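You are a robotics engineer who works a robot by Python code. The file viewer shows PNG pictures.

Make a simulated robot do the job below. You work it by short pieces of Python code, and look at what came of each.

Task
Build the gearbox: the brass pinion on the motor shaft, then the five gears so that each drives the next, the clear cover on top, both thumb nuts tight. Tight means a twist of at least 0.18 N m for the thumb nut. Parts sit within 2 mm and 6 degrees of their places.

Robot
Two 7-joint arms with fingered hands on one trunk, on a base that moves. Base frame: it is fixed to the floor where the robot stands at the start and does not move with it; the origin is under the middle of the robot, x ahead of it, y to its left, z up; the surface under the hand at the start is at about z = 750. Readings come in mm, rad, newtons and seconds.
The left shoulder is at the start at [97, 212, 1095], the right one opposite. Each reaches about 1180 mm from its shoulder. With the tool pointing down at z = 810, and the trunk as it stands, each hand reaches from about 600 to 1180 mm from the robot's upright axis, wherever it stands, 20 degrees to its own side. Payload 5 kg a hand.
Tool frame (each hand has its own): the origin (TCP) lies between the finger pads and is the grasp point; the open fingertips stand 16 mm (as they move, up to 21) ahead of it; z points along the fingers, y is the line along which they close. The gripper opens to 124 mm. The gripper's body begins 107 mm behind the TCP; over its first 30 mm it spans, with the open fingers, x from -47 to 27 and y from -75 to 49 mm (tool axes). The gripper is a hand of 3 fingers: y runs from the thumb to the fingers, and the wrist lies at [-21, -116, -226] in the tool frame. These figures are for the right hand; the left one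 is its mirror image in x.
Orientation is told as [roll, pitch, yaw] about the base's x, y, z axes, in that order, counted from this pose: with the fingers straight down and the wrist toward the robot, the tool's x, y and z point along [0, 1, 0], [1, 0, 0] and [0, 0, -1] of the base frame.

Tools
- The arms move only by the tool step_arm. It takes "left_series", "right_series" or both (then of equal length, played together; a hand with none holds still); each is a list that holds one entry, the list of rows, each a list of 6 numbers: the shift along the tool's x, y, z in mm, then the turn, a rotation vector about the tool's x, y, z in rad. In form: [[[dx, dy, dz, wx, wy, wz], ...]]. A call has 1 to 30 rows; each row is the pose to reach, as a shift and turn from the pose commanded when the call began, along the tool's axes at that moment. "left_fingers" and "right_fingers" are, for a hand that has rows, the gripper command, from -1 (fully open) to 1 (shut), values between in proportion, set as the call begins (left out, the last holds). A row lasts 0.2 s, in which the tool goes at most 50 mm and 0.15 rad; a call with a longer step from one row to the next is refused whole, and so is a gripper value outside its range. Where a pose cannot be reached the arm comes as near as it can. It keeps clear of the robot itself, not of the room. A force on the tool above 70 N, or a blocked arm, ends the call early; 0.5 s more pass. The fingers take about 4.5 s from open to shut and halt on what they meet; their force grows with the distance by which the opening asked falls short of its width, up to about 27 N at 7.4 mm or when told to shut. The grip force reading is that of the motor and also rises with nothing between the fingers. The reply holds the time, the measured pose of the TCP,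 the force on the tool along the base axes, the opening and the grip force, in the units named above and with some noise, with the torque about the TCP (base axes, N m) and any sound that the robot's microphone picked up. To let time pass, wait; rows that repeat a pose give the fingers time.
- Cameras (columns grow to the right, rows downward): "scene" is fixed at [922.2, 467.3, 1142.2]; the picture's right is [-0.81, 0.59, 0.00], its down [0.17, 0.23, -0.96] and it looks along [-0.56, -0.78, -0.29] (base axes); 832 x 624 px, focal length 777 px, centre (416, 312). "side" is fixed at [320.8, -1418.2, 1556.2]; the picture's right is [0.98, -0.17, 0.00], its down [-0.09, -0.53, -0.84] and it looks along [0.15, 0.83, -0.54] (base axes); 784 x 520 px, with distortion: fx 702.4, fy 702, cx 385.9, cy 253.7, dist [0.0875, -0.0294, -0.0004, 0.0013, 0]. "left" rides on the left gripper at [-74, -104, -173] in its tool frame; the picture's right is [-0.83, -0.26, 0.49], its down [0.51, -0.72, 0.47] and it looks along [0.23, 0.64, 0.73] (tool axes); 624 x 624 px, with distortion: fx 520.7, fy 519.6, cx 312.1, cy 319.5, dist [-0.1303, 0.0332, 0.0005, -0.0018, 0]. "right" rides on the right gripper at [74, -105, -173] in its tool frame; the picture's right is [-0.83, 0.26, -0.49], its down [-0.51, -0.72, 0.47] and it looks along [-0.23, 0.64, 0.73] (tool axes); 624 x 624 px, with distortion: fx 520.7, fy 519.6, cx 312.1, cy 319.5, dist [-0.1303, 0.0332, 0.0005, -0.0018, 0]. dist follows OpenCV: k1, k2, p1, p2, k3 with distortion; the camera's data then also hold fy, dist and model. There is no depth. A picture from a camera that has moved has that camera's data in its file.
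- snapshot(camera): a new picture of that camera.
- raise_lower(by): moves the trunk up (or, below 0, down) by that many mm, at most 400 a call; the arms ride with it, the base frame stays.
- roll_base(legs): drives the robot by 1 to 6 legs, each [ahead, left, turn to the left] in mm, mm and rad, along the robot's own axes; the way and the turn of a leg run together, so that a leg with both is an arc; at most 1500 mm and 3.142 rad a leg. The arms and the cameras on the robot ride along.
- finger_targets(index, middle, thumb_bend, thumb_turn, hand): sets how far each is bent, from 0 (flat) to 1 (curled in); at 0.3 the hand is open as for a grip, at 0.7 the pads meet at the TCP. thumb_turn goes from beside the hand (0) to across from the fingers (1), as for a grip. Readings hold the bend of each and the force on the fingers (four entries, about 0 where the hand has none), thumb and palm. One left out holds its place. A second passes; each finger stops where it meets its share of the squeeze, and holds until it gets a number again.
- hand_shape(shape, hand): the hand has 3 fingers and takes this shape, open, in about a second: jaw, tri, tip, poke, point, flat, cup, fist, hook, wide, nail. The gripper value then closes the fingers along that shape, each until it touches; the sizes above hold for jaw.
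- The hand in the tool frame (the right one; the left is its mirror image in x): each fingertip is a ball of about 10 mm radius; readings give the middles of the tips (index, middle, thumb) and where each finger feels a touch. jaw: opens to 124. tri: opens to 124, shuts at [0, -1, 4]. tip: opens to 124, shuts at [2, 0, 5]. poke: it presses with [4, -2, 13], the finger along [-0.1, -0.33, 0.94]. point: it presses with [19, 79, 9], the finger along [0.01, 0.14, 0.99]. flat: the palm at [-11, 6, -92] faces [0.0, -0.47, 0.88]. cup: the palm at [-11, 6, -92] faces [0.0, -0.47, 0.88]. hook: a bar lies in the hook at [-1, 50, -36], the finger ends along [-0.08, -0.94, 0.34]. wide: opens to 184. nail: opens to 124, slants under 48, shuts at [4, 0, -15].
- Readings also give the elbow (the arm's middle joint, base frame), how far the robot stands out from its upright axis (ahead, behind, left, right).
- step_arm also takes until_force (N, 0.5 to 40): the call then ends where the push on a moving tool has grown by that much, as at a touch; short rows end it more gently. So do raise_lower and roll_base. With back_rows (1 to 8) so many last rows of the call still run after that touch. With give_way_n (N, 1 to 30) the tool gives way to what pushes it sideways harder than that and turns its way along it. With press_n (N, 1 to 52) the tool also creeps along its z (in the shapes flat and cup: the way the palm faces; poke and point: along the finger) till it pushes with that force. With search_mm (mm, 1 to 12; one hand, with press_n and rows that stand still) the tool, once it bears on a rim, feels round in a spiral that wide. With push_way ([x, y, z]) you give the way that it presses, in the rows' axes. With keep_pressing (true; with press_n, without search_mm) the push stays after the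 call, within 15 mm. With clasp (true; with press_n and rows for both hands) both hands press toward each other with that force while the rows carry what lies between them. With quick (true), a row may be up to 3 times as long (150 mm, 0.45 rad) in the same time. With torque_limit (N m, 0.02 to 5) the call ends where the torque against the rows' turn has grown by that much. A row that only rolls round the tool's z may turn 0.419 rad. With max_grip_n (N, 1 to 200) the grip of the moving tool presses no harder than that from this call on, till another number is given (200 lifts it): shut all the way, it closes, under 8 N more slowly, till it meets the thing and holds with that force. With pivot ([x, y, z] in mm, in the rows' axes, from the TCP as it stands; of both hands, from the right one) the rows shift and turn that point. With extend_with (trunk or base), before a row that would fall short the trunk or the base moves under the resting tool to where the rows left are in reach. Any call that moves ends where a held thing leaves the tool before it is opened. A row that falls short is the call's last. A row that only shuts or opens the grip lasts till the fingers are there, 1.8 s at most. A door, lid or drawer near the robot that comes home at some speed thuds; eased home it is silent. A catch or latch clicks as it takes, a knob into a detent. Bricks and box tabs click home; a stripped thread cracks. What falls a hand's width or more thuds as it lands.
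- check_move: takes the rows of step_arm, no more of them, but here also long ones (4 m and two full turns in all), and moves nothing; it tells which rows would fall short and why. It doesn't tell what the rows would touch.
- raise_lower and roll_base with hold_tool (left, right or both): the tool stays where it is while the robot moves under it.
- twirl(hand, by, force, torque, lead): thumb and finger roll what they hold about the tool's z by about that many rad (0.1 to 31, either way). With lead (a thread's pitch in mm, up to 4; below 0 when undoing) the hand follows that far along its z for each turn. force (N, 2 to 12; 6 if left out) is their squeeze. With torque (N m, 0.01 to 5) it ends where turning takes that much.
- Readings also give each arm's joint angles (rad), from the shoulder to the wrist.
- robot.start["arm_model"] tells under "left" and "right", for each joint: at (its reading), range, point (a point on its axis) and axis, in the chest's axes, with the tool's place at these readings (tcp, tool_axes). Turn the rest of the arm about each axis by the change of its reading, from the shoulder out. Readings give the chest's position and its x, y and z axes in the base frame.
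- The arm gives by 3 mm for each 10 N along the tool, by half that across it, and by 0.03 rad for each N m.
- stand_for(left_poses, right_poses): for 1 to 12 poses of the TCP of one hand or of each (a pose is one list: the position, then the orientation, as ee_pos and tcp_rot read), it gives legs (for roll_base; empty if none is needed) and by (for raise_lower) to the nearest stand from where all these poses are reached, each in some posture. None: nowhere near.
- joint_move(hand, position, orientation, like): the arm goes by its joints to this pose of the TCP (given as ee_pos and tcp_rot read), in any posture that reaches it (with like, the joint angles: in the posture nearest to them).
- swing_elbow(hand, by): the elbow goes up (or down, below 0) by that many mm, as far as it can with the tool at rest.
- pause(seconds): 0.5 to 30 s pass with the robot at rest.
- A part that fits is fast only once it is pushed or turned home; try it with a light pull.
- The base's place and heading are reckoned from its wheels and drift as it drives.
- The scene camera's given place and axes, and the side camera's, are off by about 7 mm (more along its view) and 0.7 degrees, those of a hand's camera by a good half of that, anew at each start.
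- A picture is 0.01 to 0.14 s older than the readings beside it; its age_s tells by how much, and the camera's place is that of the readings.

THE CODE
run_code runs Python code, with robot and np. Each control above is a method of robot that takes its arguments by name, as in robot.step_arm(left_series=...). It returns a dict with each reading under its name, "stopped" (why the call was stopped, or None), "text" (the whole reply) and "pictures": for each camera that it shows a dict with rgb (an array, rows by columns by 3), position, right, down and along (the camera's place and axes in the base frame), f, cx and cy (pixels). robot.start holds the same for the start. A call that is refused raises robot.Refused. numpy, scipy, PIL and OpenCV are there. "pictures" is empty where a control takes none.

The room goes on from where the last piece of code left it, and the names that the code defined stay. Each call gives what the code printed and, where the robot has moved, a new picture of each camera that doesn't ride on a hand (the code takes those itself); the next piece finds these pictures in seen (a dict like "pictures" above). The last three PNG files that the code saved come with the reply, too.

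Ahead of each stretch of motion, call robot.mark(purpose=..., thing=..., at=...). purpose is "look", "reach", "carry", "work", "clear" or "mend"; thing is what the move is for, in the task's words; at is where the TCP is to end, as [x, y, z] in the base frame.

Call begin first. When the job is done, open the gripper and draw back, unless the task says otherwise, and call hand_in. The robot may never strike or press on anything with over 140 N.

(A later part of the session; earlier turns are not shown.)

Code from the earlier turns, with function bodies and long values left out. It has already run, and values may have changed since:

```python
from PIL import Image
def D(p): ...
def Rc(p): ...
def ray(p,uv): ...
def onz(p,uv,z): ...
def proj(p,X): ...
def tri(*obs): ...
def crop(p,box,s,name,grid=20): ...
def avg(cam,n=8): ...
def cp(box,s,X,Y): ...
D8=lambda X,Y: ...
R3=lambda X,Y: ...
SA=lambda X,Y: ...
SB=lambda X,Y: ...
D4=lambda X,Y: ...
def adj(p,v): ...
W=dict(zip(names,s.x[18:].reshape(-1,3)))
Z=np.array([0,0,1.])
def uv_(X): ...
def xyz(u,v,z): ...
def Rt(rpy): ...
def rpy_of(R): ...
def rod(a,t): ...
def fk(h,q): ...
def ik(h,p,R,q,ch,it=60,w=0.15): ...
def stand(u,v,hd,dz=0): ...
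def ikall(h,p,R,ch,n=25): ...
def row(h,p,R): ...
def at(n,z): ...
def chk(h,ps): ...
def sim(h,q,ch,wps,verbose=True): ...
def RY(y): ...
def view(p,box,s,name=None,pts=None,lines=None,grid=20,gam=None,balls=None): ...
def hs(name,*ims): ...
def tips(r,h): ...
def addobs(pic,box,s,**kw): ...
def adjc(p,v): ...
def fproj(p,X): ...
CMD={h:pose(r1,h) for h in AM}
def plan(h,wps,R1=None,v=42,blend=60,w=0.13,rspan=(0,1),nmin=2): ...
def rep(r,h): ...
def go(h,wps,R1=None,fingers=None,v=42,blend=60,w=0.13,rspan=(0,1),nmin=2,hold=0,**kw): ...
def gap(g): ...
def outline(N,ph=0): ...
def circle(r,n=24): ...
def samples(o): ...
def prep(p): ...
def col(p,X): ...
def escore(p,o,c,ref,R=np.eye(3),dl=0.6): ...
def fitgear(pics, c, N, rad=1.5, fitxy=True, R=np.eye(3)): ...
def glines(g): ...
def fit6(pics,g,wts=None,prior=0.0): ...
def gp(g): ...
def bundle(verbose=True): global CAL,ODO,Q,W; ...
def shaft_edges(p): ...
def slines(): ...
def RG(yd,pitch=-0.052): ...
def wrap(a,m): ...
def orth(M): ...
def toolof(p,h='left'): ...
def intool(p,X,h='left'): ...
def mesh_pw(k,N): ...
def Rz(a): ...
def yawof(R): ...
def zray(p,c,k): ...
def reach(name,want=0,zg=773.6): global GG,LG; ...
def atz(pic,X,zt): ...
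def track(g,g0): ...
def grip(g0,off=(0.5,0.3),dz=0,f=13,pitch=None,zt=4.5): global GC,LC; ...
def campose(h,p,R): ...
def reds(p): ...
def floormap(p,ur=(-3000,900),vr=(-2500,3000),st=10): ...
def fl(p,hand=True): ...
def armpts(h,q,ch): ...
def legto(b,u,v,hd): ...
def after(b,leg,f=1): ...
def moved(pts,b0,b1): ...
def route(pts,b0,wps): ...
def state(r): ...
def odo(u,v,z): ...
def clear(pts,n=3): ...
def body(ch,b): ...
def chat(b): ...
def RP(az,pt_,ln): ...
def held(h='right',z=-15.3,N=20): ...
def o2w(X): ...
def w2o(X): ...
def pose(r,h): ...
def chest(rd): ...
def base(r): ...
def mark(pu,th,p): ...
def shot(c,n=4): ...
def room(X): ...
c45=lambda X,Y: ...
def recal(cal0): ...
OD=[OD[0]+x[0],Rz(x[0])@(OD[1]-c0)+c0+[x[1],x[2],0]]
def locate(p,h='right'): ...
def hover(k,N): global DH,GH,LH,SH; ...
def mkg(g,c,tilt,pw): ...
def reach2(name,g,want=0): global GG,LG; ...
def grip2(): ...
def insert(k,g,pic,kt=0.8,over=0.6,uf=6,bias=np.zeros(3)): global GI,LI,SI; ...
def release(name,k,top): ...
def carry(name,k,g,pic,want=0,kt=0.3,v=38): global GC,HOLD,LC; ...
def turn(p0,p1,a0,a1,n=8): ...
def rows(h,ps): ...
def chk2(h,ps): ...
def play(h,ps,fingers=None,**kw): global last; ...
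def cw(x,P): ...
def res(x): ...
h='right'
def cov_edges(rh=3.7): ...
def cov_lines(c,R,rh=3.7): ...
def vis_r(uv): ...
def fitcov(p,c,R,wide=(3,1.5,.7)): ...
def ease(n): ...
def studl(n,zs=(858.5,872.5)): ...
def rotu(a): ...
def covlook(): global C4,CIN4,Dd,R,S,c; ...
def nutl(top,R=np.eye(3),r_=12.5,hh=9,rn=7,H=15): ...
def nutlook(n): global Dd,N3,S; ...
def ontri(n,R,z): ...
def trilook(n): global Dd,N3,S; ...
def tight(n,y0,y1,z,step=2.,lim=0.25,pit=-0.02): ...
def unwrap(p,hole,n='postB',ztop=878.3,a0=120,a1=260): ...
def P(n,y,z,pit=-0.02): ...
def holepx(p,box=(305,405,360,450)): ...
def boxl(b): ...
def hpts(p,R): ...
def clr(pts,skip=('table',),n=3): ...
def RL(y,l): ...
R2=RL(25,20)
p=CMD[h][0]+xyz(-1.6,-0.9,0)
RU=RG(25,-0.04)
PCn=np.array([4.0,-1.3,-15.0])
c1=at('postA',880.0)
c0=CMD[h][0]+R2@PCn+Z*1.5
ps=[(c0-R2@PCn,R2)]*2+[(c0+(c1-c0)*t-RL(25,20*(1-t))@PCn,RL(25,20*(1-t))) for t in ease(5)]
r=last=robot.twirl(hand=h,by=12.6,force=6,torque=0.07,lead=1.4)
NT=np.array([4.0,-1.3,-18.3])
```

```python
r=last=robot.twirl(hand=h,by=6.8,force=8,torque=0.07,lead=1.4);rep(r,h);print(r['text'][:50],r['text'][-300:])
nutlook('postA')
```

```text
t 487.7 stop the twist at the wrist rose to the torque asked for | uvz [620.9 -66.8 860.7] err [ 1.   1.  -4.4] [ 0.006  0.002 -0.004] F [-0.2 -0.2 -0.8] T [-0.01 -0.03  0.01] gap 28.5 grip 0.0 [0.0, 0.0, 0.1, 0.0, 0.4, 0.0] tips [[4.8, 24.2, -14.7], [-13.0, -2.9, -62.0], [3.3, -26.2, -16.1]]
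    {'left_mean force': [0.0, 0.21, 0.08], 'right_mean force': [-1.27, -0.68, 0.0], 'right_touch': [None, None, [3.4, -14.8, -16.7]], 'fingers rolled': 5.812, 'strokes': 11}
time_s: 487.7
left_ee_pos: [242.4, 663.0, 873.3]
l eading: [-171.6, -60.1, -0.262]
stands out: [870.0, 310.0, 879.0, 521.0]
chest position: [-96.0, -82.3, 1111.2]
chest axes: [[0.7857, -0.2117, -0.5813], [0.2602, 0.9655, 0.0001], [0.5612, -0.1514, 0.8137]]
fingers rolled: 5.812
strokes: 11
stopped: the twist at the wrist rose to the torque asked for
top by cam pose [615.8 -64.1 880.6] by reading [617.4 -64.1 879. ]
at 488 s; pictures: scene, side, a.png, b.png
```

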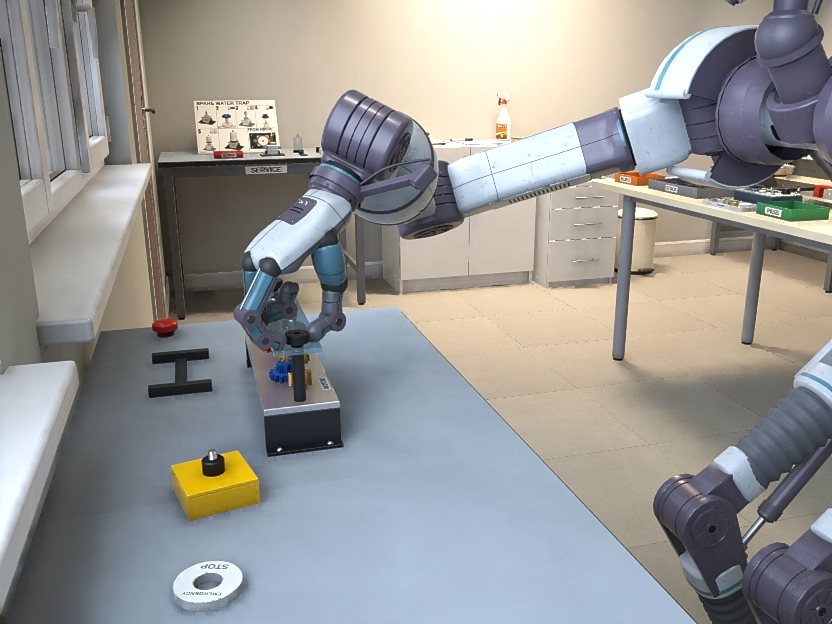

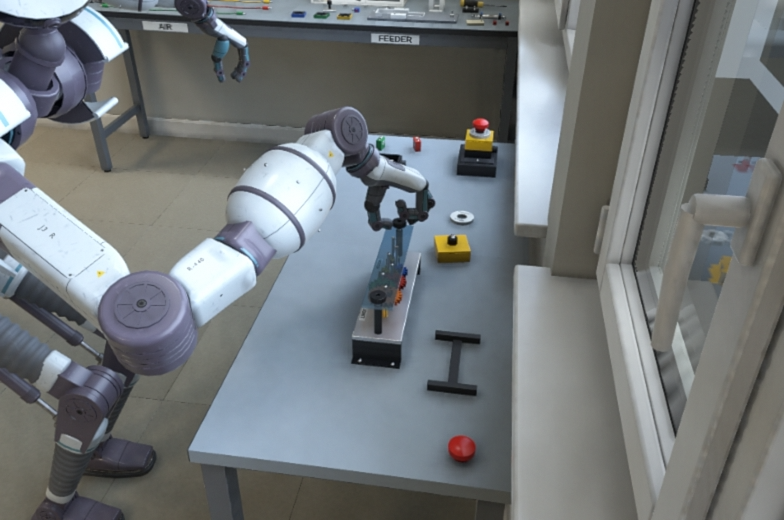

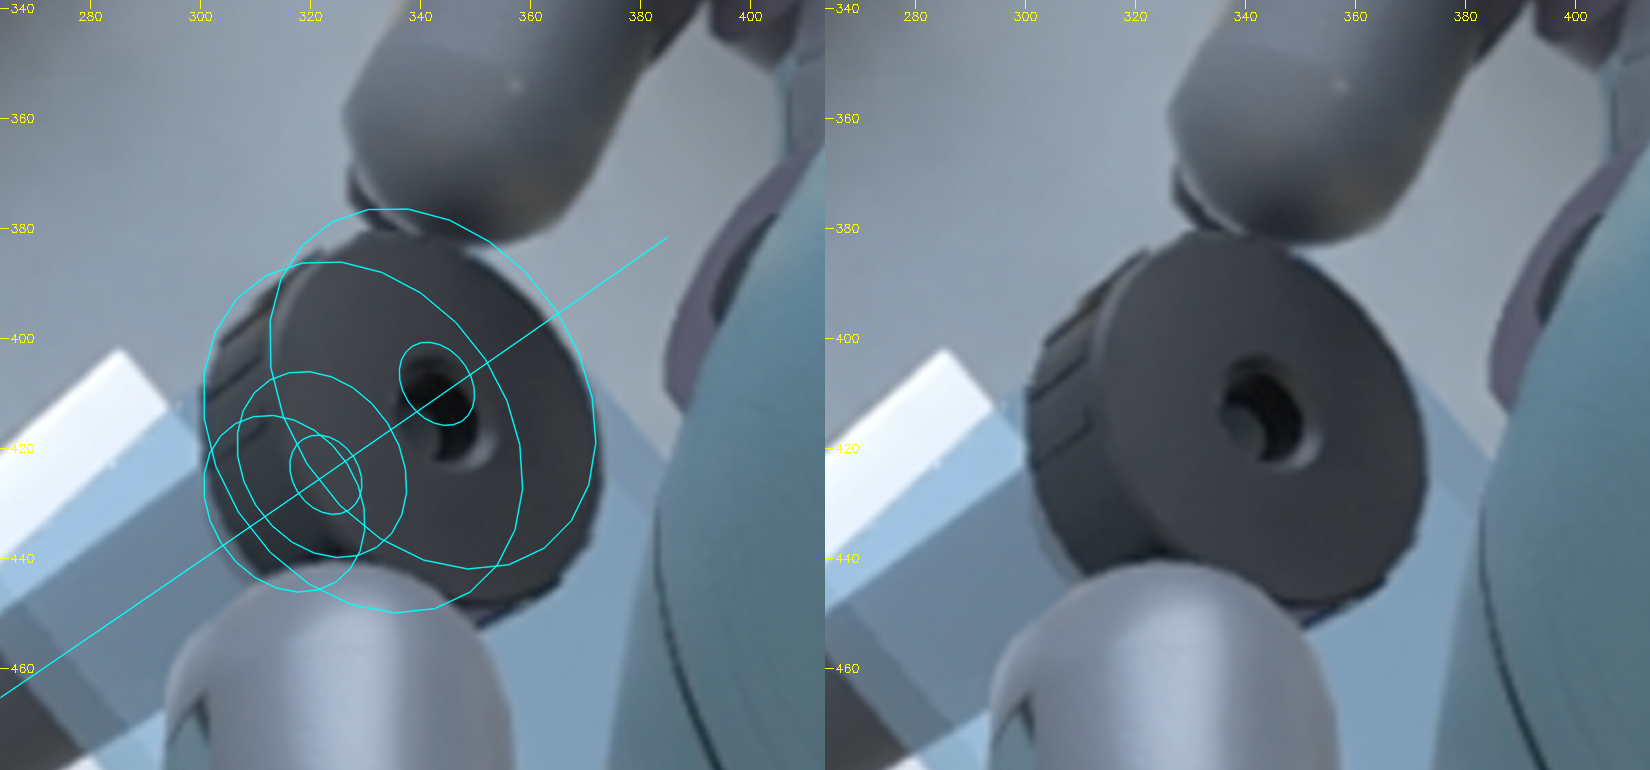

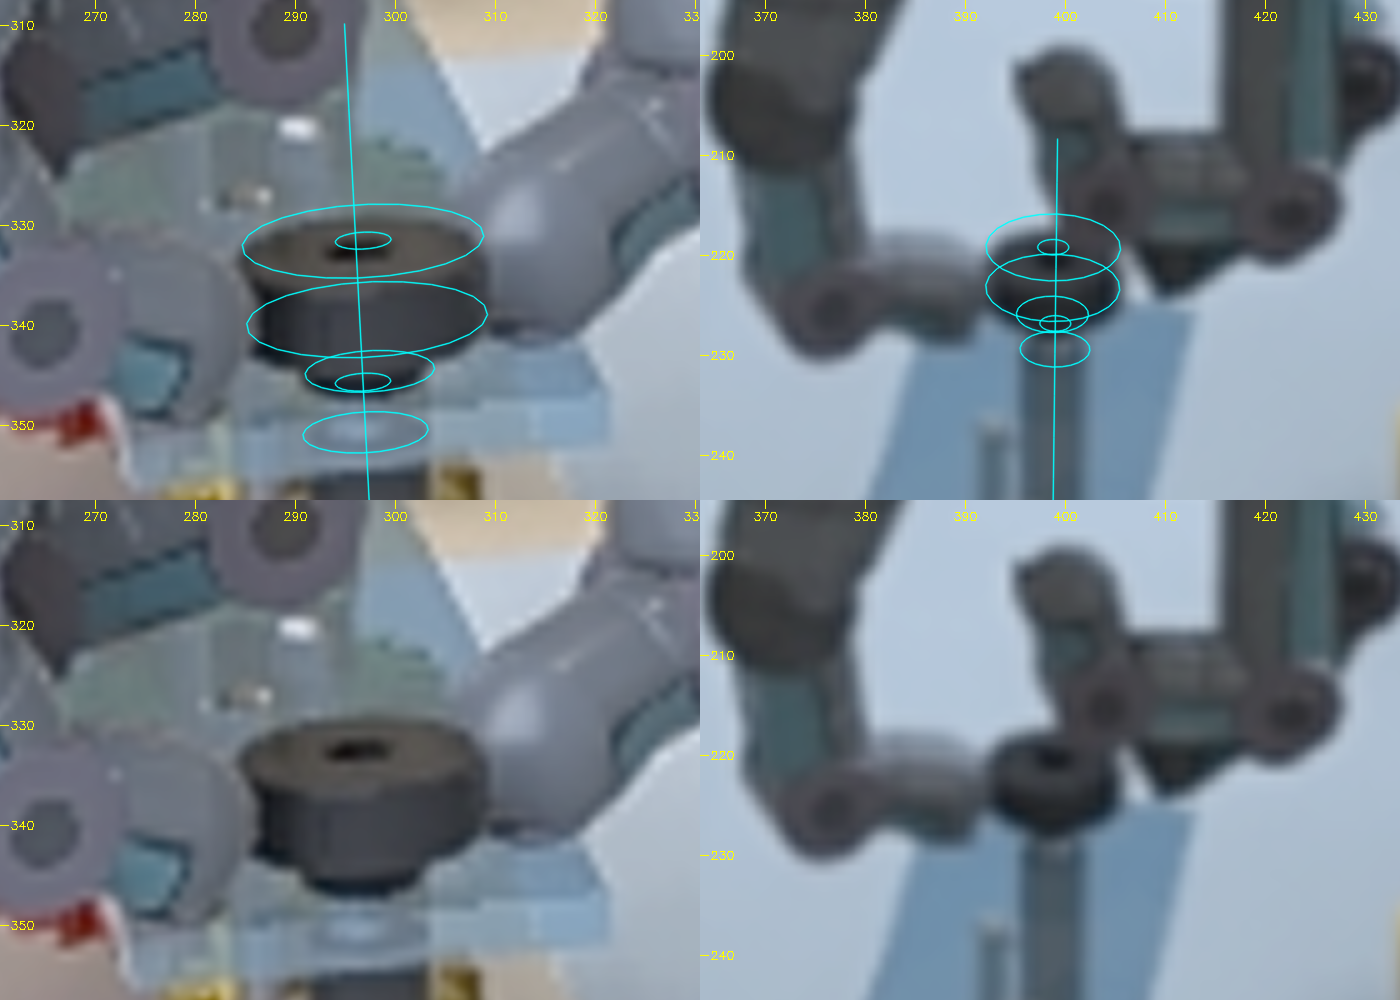

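```python
CMD[h]=(pose(last,h)[0]-xyz(1,1,0),RU)
W['pA']=W['postA']+xyz(-0.2,-1.6,0);zt=881.2
mark('reach','second thumb nut',P('pA',35,zt)[0])
c0=CMD[h];ps=[(c0[0]+Z*.7,c0[1]),(c0[0]+Z*2.5,c0[1])];CMD[h]=ps[-1];ps+=plan(h,[c0[0]+Z*25,P('pA',35,903)[0]],RG(35,-.02),v=15,blend=10,rspan=(.3,1));CMD[h]=c0
play(h,ps,fingers=gap(40))
r=last=robot.hand_shape(shape='tri',hand=h);rep(r,h)
r=go(h,[P('pA',35,zt)[0]],fingers=gap(33),v=3,nmin=14)
if not r['stopped'] and max(r['right_finger forces'])<1:
    r=play(h,[P('pA',35,zt)]*4,fingers=1,max_grip_n=27)
    f=r['right_finger forces'];Na=shot('right',10)
    if min(f[0],f[1],f[4])>4:
        mark('work','second thumb nut',CMD[h][0])
        r=tight('pA',35,-7,zt,step=3,lim=0.27-max(0,r['right_torque'][2]))
trilook('postA');Nd=shot('right',10)
```

```text
t 489.8 stop None | uvz [615.5 -64.4 905. ] err [0.  2.7 2. ] [ 0.002 -0.003 -0.007] F [0.1 0.4 0.4] T [-0.05 -0.01  0.  ] gap 39.3 grip 0.0 [0.1, 0.0, 0.1, 0.0, 0.0, 0.0] tips [[2.7, 29.3, -14.2], [-12.7, -3.7, -56.2], [2.7, -31.1, -16.3]]
    {"right joints allow a turn about the tool's z of": [2.793, -3.316]}
t 490.7 stop None | uvz [615.7 -64.5 904.7] err [0.2 2.6 1.7] [ 0.002 -0.003 -0.007] F [ 0.2 -0.5  0.2] T [-0.03 -0.01 -0.02] gap 117.0 grip 0.1 [0.1, 0.1, 0.1, 0.0, 0.0, 0.0] tips [[11.4, 69.4, 4.1], [-12.9, 66.6, 5.1], [0.9, -71.0, 2.9]]
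t 495.6 stop None | uvz [616.  -64.  882.3] err [0.5 3.1 1.1] [ 0.002 -0.003 -0.007] F [1.  0.5 0.2] T [ 0.01 -0.03  0.02] gap 32.9 grip 0.0 [0.0, 0.1, 0.0, 0.0, 0.0, 0.0] tips [[11.4, 26.4, 5.3], [-12.5, 25.9, 4.8], [-0.4, -27.0, 4.1]]
    {"right joints allow a turn about the tool's z of": [2.793, -3.316]}
t 497.3 stop None | uvz [616.  -64.4 881.2] err [0.5 2.7 0. ] [ 0.002 -0.003 -0.005] F [-2.7 -1.1 -0.2] T [0.   0.   0.09] gap 16.2 grip 27.2 [12.5, 11.9, 0.1, 0.1, 25.4, 0.0] tips [[11.8, 17.0, 4.9], [-13.0, 18.7, 4.0], [0.1, -19.4, 2.4]]
    {'left_mean force': [-0.01, -0.13, 0.12], 'right_mean force': [-0.63, 0.04, 0.09], 'right_touch': [[9.2, 12.2, 5.7], [-10.5, 11.1, 4.0], [-0.1, -10.6, 2.9]], "right joints allow a turn about the tool's z of": [2.793, -3.316]}
t 502.9 stop stopped in row 14 (right hand): the torque grew by the amount asked; the commanded pose is now the measured one | uvz [614.1 -61.9 881.7] err [0. 0. 0.] [0. 0. 0.] F [-1.8  1.1 -0.8] T [0.01 0.01 0.14] gap 15.1 grip 26.7 [15.7, 16.5, 0.0, 0.1, 24.0, 0.0] tips [[11.6, 14.1, 4.4], [-13.3, 19.7, 5.3], [1.7, -18.3, 2.8]]
    {'right_touch': [[6.5, 10.5, 4.2], [-8.6, 13.9, 5.4], [0.5, -10.2, 3.8]], "right joints allow a turn about the tool's z of": [1.92, -4.014], 'stopped in row 14 (right hand)': 'the torque grew by the amount asked; the commanded pose is now the measured one'}
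yaw -1.9 Tz [0.01, 0.01, 0.14] []
tips rel axis [array([12.2, 14.2, -0.8]), array([ 17. , -10.8,  -1.8]), array([-20.6,   5.4,   0. ])]
at 503 s; pictures: scene, side, a.png
```

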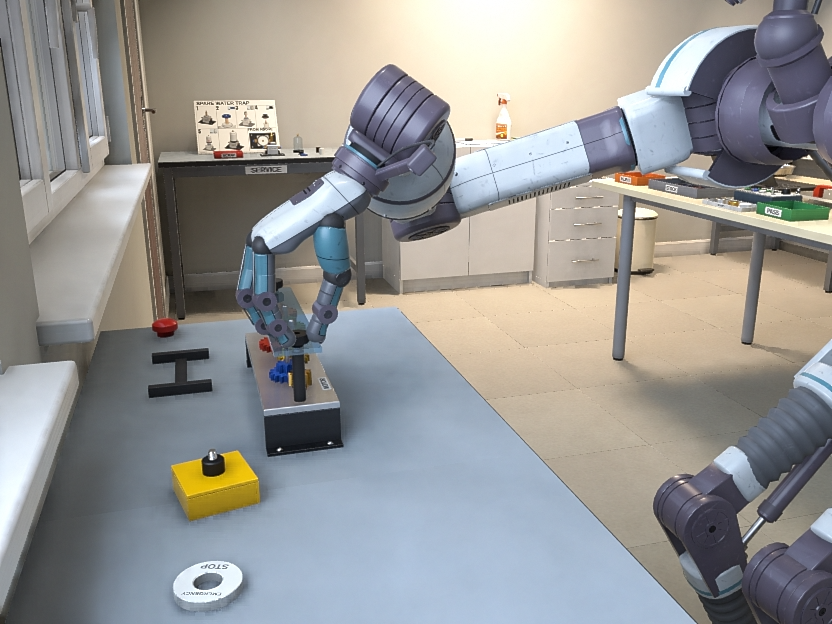

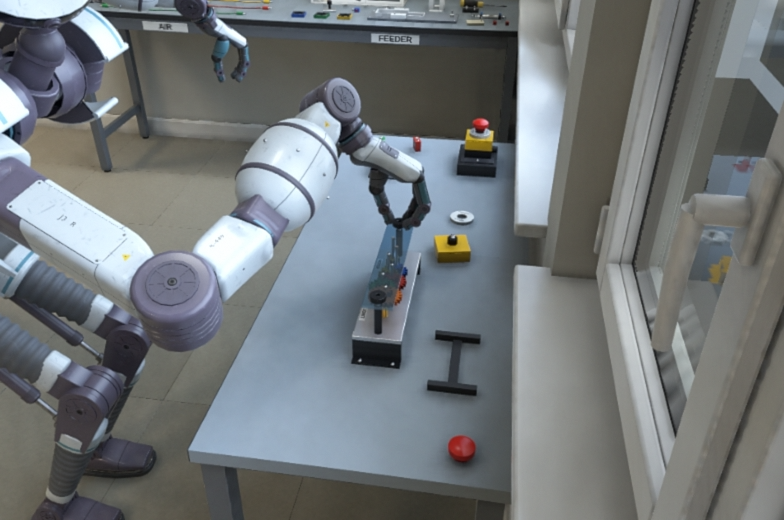

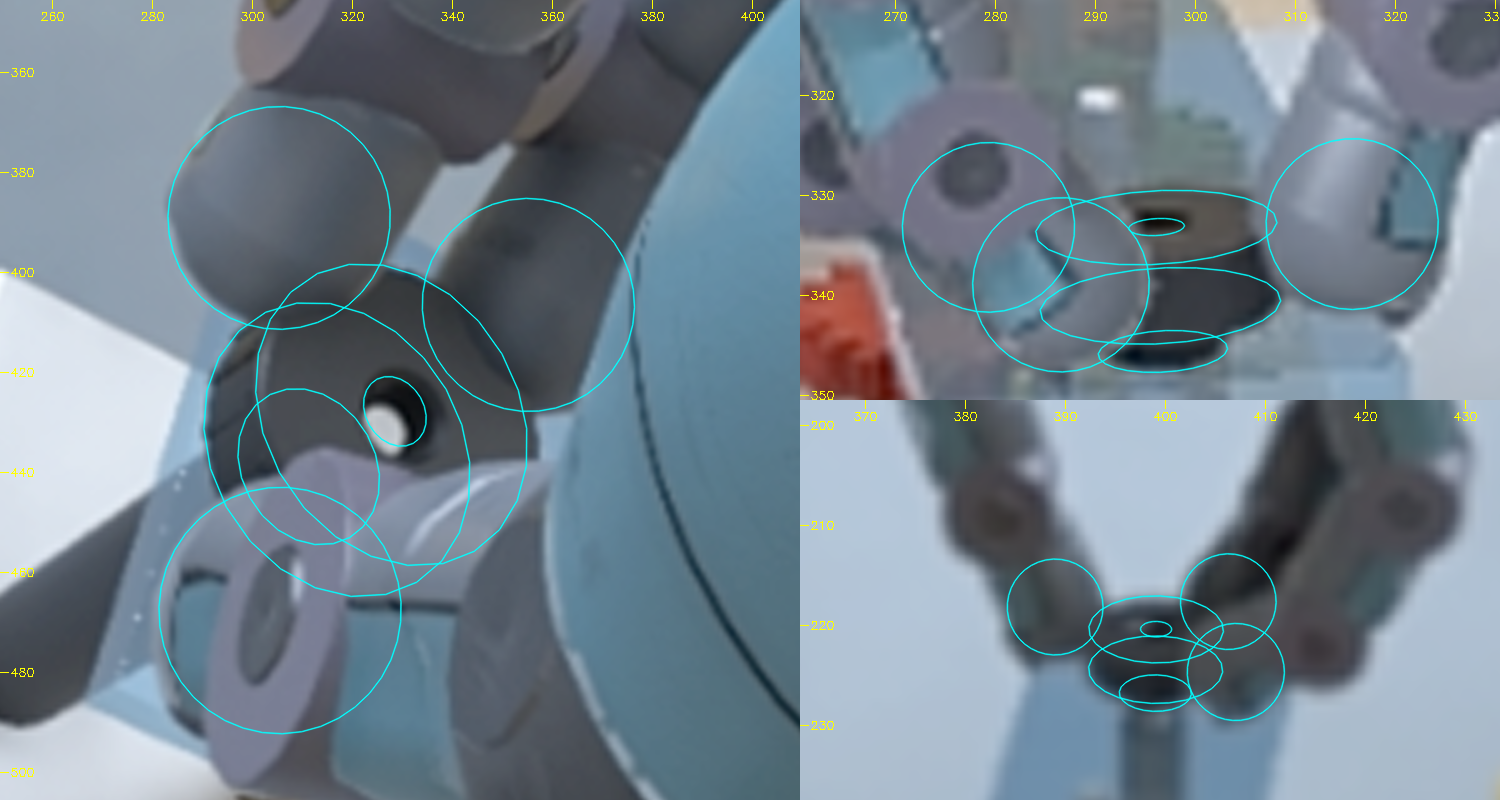

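```python
r=play(h,[P('pA',y,zt) for y in(-5,-8,-11,-14,-16)]);print(r['right_torque'])
Ne=shot('right',10);trilook('postA')
def Tax(r,n):
    p,R=pose(r,h);F=Rz(OD[0])@np.array(r['right_wrist_force']);return r['right_torque'][2]-np.cross((W[n]-p)/1000,F)[2]
print('about axis',Tax(r,'postA'))
def holepx2(p,box=(318,412,346,440)):
    g=p['rgb'][box[1]:box[3],box[0]:box[2]].astype(float).mean(2);m=g<28;yy,xx=np.nonzero(m);return np.array([xx.mean()+box[0]-1.2,yy.mean()+box[1]+1.7])
print([holepx2(p_) for p_ in(Na,Nd,Ne)])
Image.fromarray(np.vstack([unwrap(p_,holepx2(p_),a0=30,a1=180) for p_ in (Na,Nd,Ne)])).save('b.png')
```

```text
t 504.3 stop None | uvz [615.  -62.3 882.2] err [-0.4  3.9  1. ] [0.001 0.001 0.01 ] F [ 0.2 12.1  0. ] T [-0.01 -0.03  0.31] gap 15.5 grip 27.0 [21.5, 17.7, 0.0, 0.0, 25.1, 0.0] tips [[12.9, 14.1, 4.1], [-12.5, 18.6, 5.5], [-1.0, -17.8, 2.5]]
    {'right_touch': [[7.3, 10.9, 4.5], [-9.5, 14.1, 3.7], [0.6, -11.3, 2.3]], "right joints allow a turn about the tool's z of": [1.571, -4.189]}
[-0.02, -0.02, 0.31]
tips rel axis [array([15.6, 11.3, -0.1]), array([ 13.2, -14.4,  -1.5]), array([-18.9,   6.4,   0.9])]
about axis 0.2901956243605768
[array([329.921, 424.86 ]), array([330.615, 427.77 ]), array([329.307, 427.84 ])]
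at 504 s; pictures: scene, side, a.png, b.png
```

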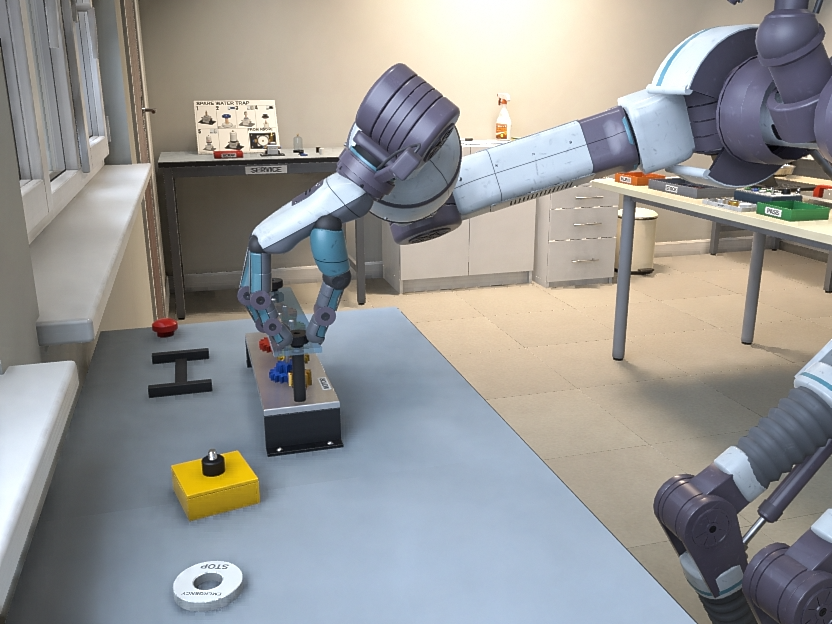

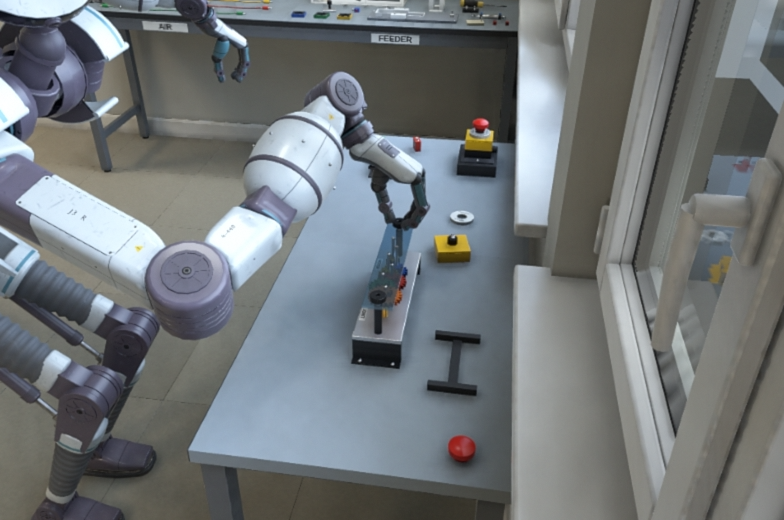

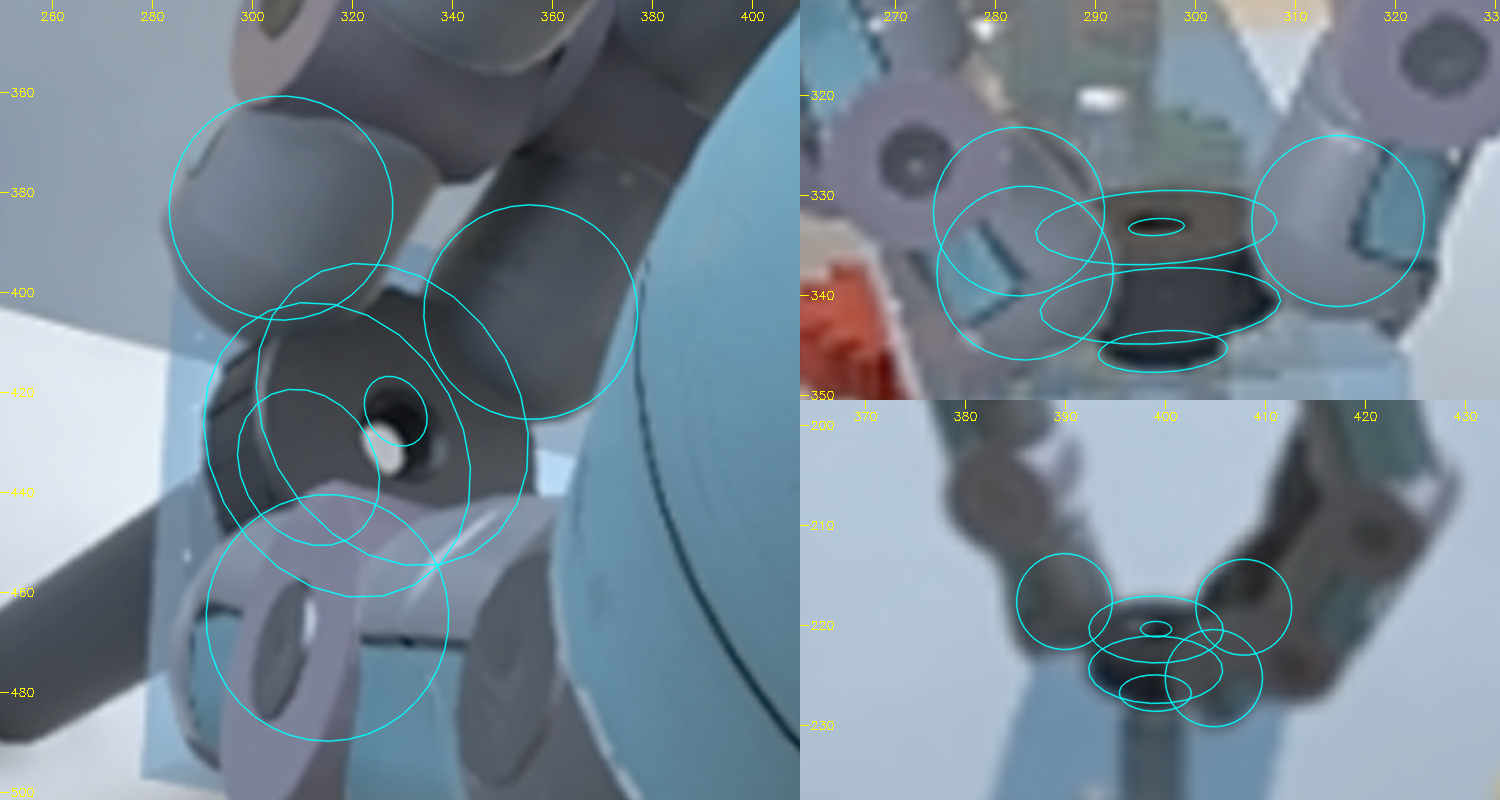

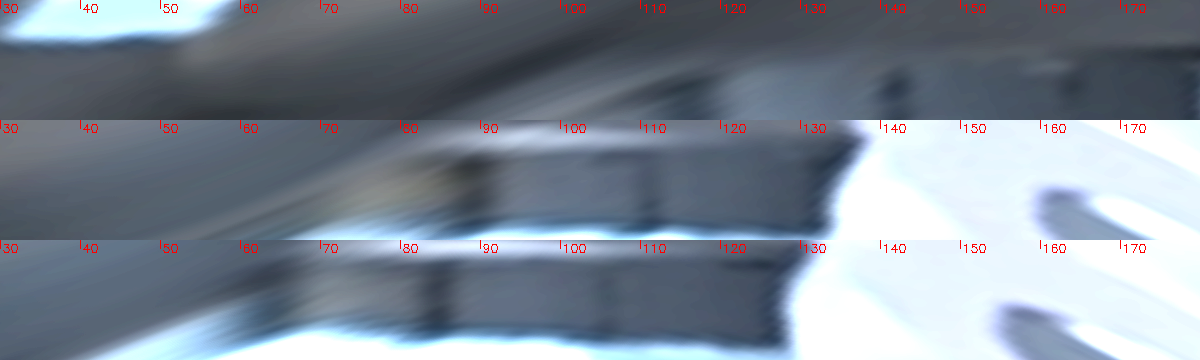

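```python
pe=xyz(450,-290,930)
mark('clear','gearbox',pe)
c0=CMD[h];rel=[(c0[0]+xyz(0,1.5,.5),c0[1])]*3
CMD[h]=rel[-1];rel+=plan(h,[c0[0]+Z*55,pe],RG(0,-0.02),v=30,blend=30,rspan=(.2,1));CMD[h]=c0
print(chk2(h,rel))
r=play(h,rel,fingers=-1)
S=shot('scene',8);Dd=shot('side',8);F1=shot('right',8)
view(F1,(0,0,624,624),1.8,'a.png',grid=50,gam=.8)
q=proj(S,at('mid',830));a=view(S,(q[0]-60,q[1]-75,q[0]+70,q[1]+80),6,grid=0)
q=proj(Dd,at('mid',830));b=view(Dd,(q[0]-55,q[1]-75,q[0]+55,q[1]+80),6,grid=0)
hs('b.png',a,b)
d=[np.abs(robot.start['pictures'][k]['rgb'].astype(int)-p_['rgb'].astype(int)).astype(np.uint8) for k,p_ in(('scene',S),('side',Dd))]
Image.fromarray(np.vstack([hs(None,robot.start['pictures']['scene']['rgb'],robot.start['pictures']['side']['rgb']),hs(None,*[np.clip(x*2.,0,255).astype(np.uint8) for x in d])])).save('c.png')
```

```text
every row is in reach
t 508.1 stop None | uvz [ 449.3 -290.2  931.4] err [-0.7 -0.2  1.4] [-0.    -0.002 -0.002] F [-0.3 -0.3 -0.1] T [0.03 0.01 0.  ] gap 123.9 grip 0.0 [0.1, 0.1, 0.1, 0.0, 0.0, 0.1] tips [[12.1, 71.4, 3.8], [-12.6, 71.3, 5.1], [-0.1, -73.4, 2.5]]
    {"right joints allow a turn about the tool's z of": [1.745, -4.189]}
at 508 s; pictures: scene, side, a.png, b.png, c.png
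```

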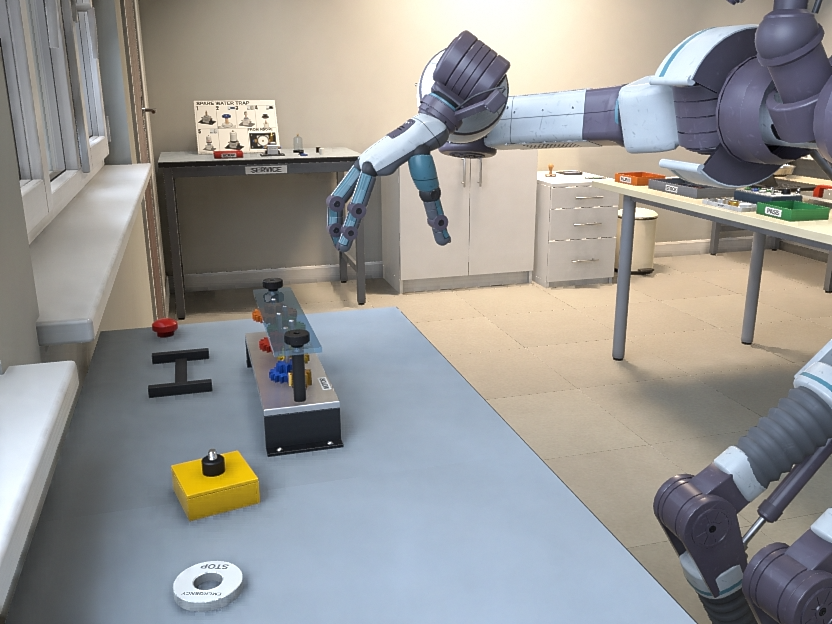

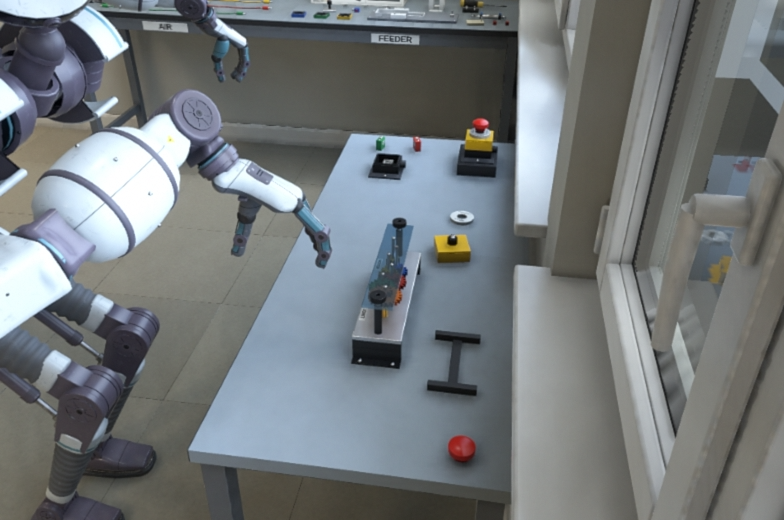

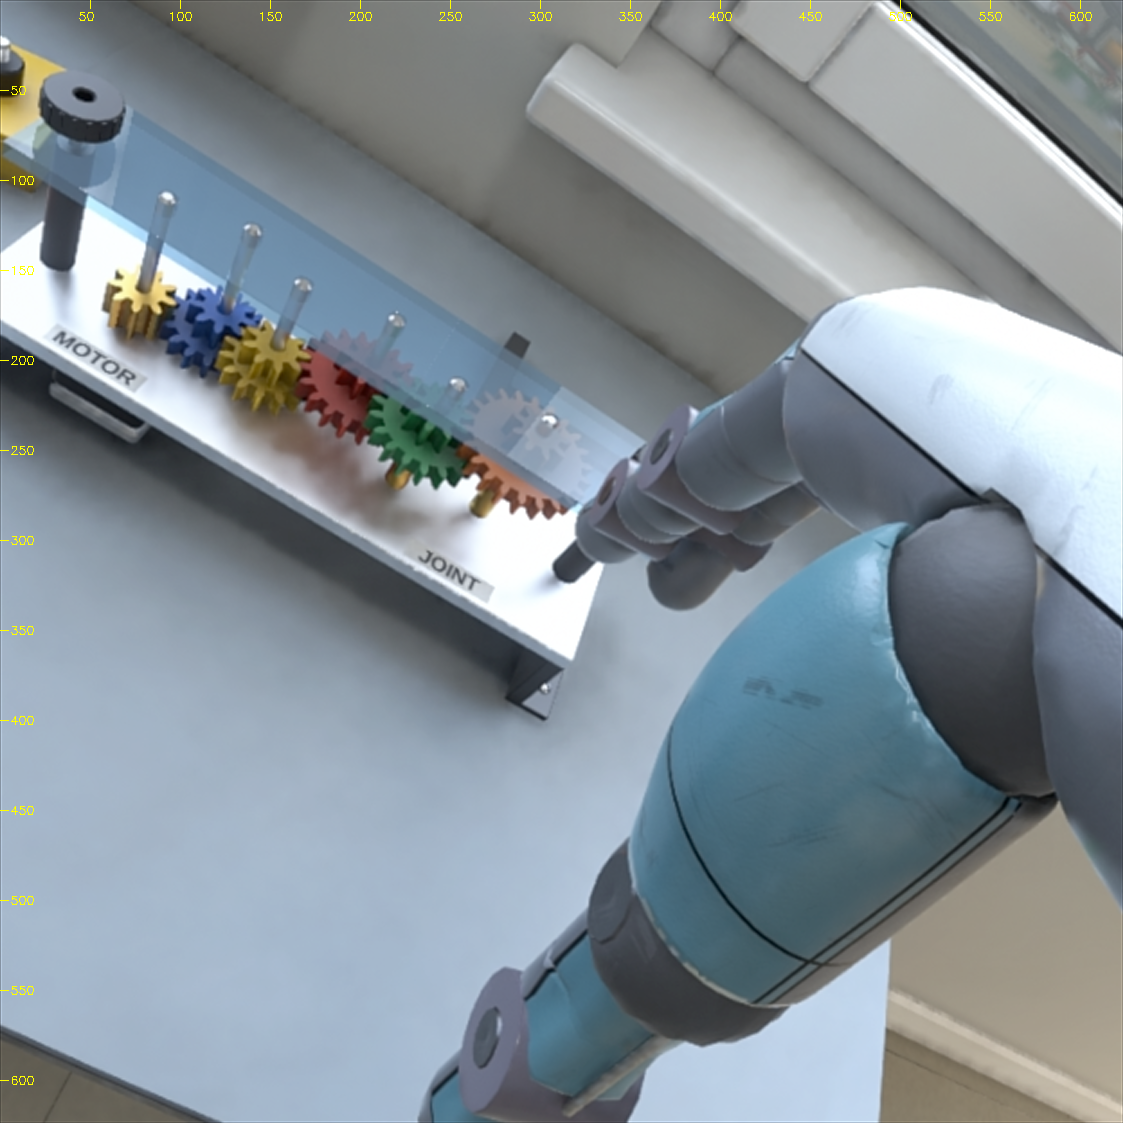

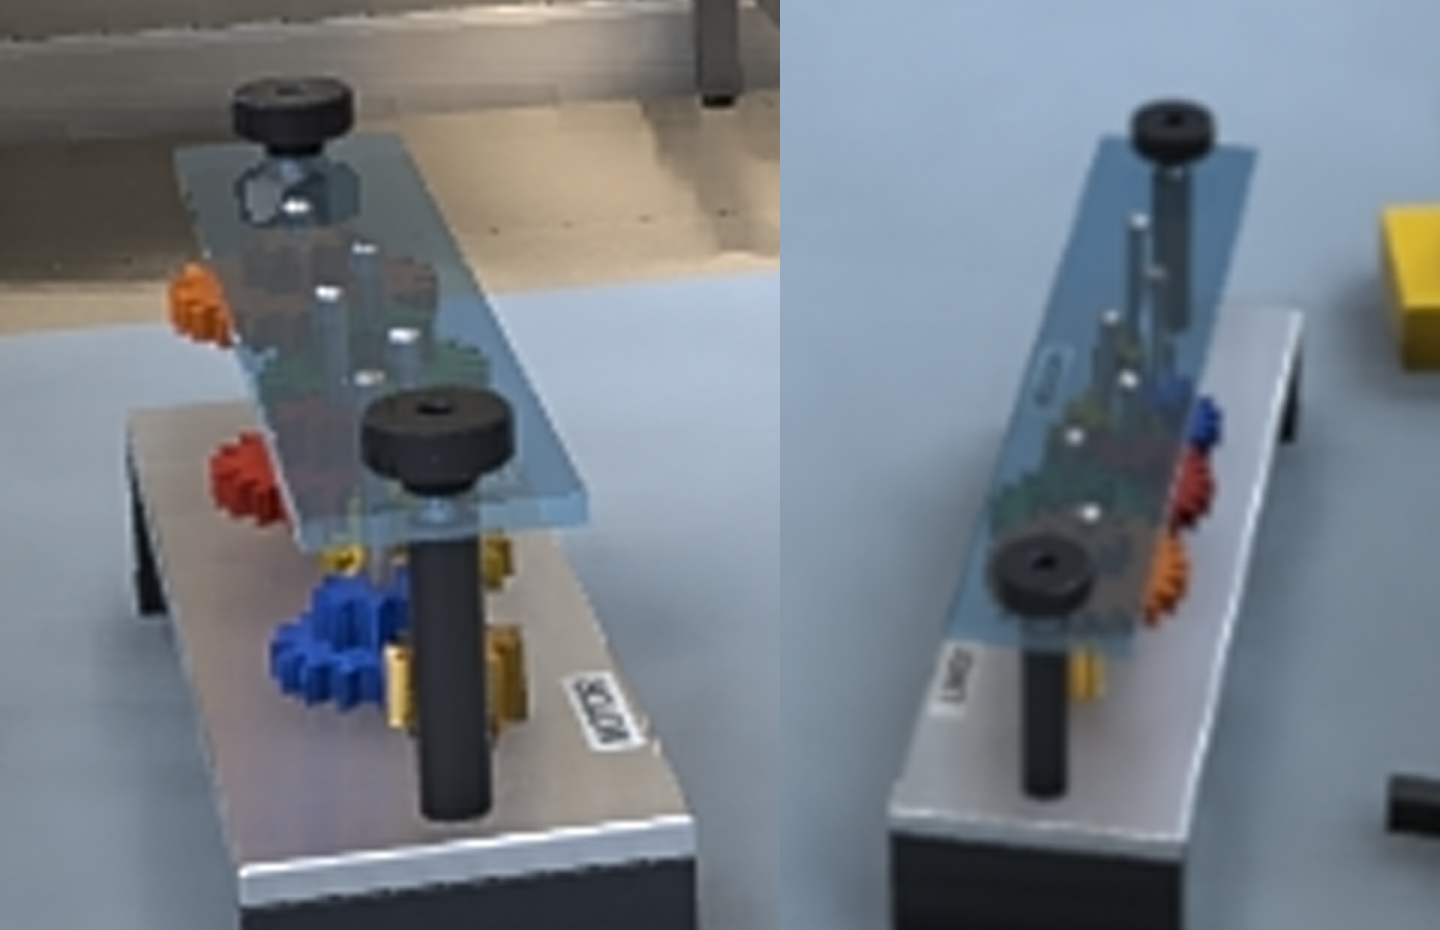

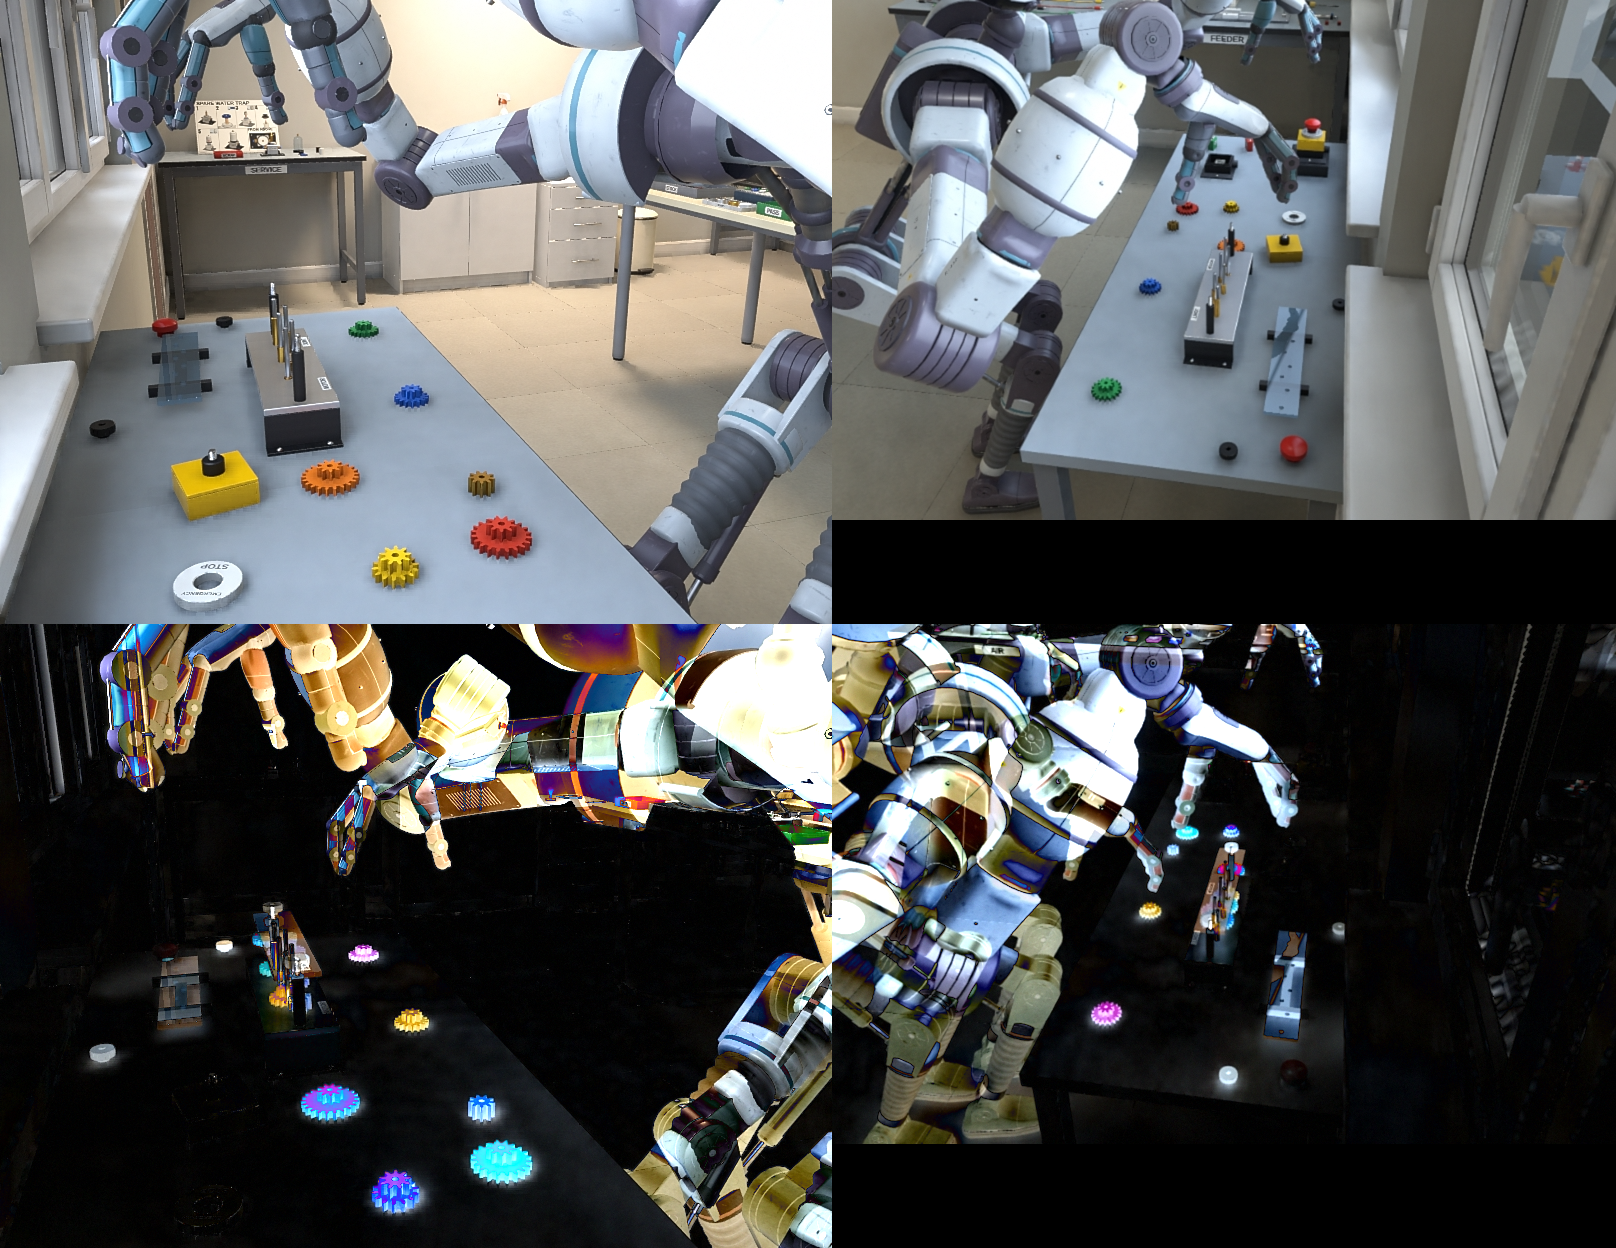

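```python
CMD['left']=pose(last,'left')
mark('clear','gearbox',CMD['left'][0])
r=last=robot.step_arm(left_series=[[[0,0,0,0,0,0]]*3],left_fingers=-1.0);rep(r,'left')
F1=shot('right',10);view(F1,(10,30,350,310),4.5,'a.png',grid=0);
```

```text
t 510.9 stop None | uvz [  1.9 707.9 872.4] err [ 0.   0.  -0.1] [0. 0. 0.] F [ 0.8 -0.   0.2] T [-0.02 -0.04 -0.03] gap 119.0 grip 0.1 [0.0, 0.0, 0.0, 0.1, 0.0, 0.1] tips [[-11.7, 70.9, 4.5], [12.1, 71.1, 5.4], [0.3, -72.4, 1.8]]
    {'left_mean force': [0.05, -0.04, -0.1], 'right_mean force': [-0.19, -0.03, 0.04], "left joints allow a turn about the tool's z of": [3.491, -2.269]}
at 511 s; pictures: scene, side, a.png
```

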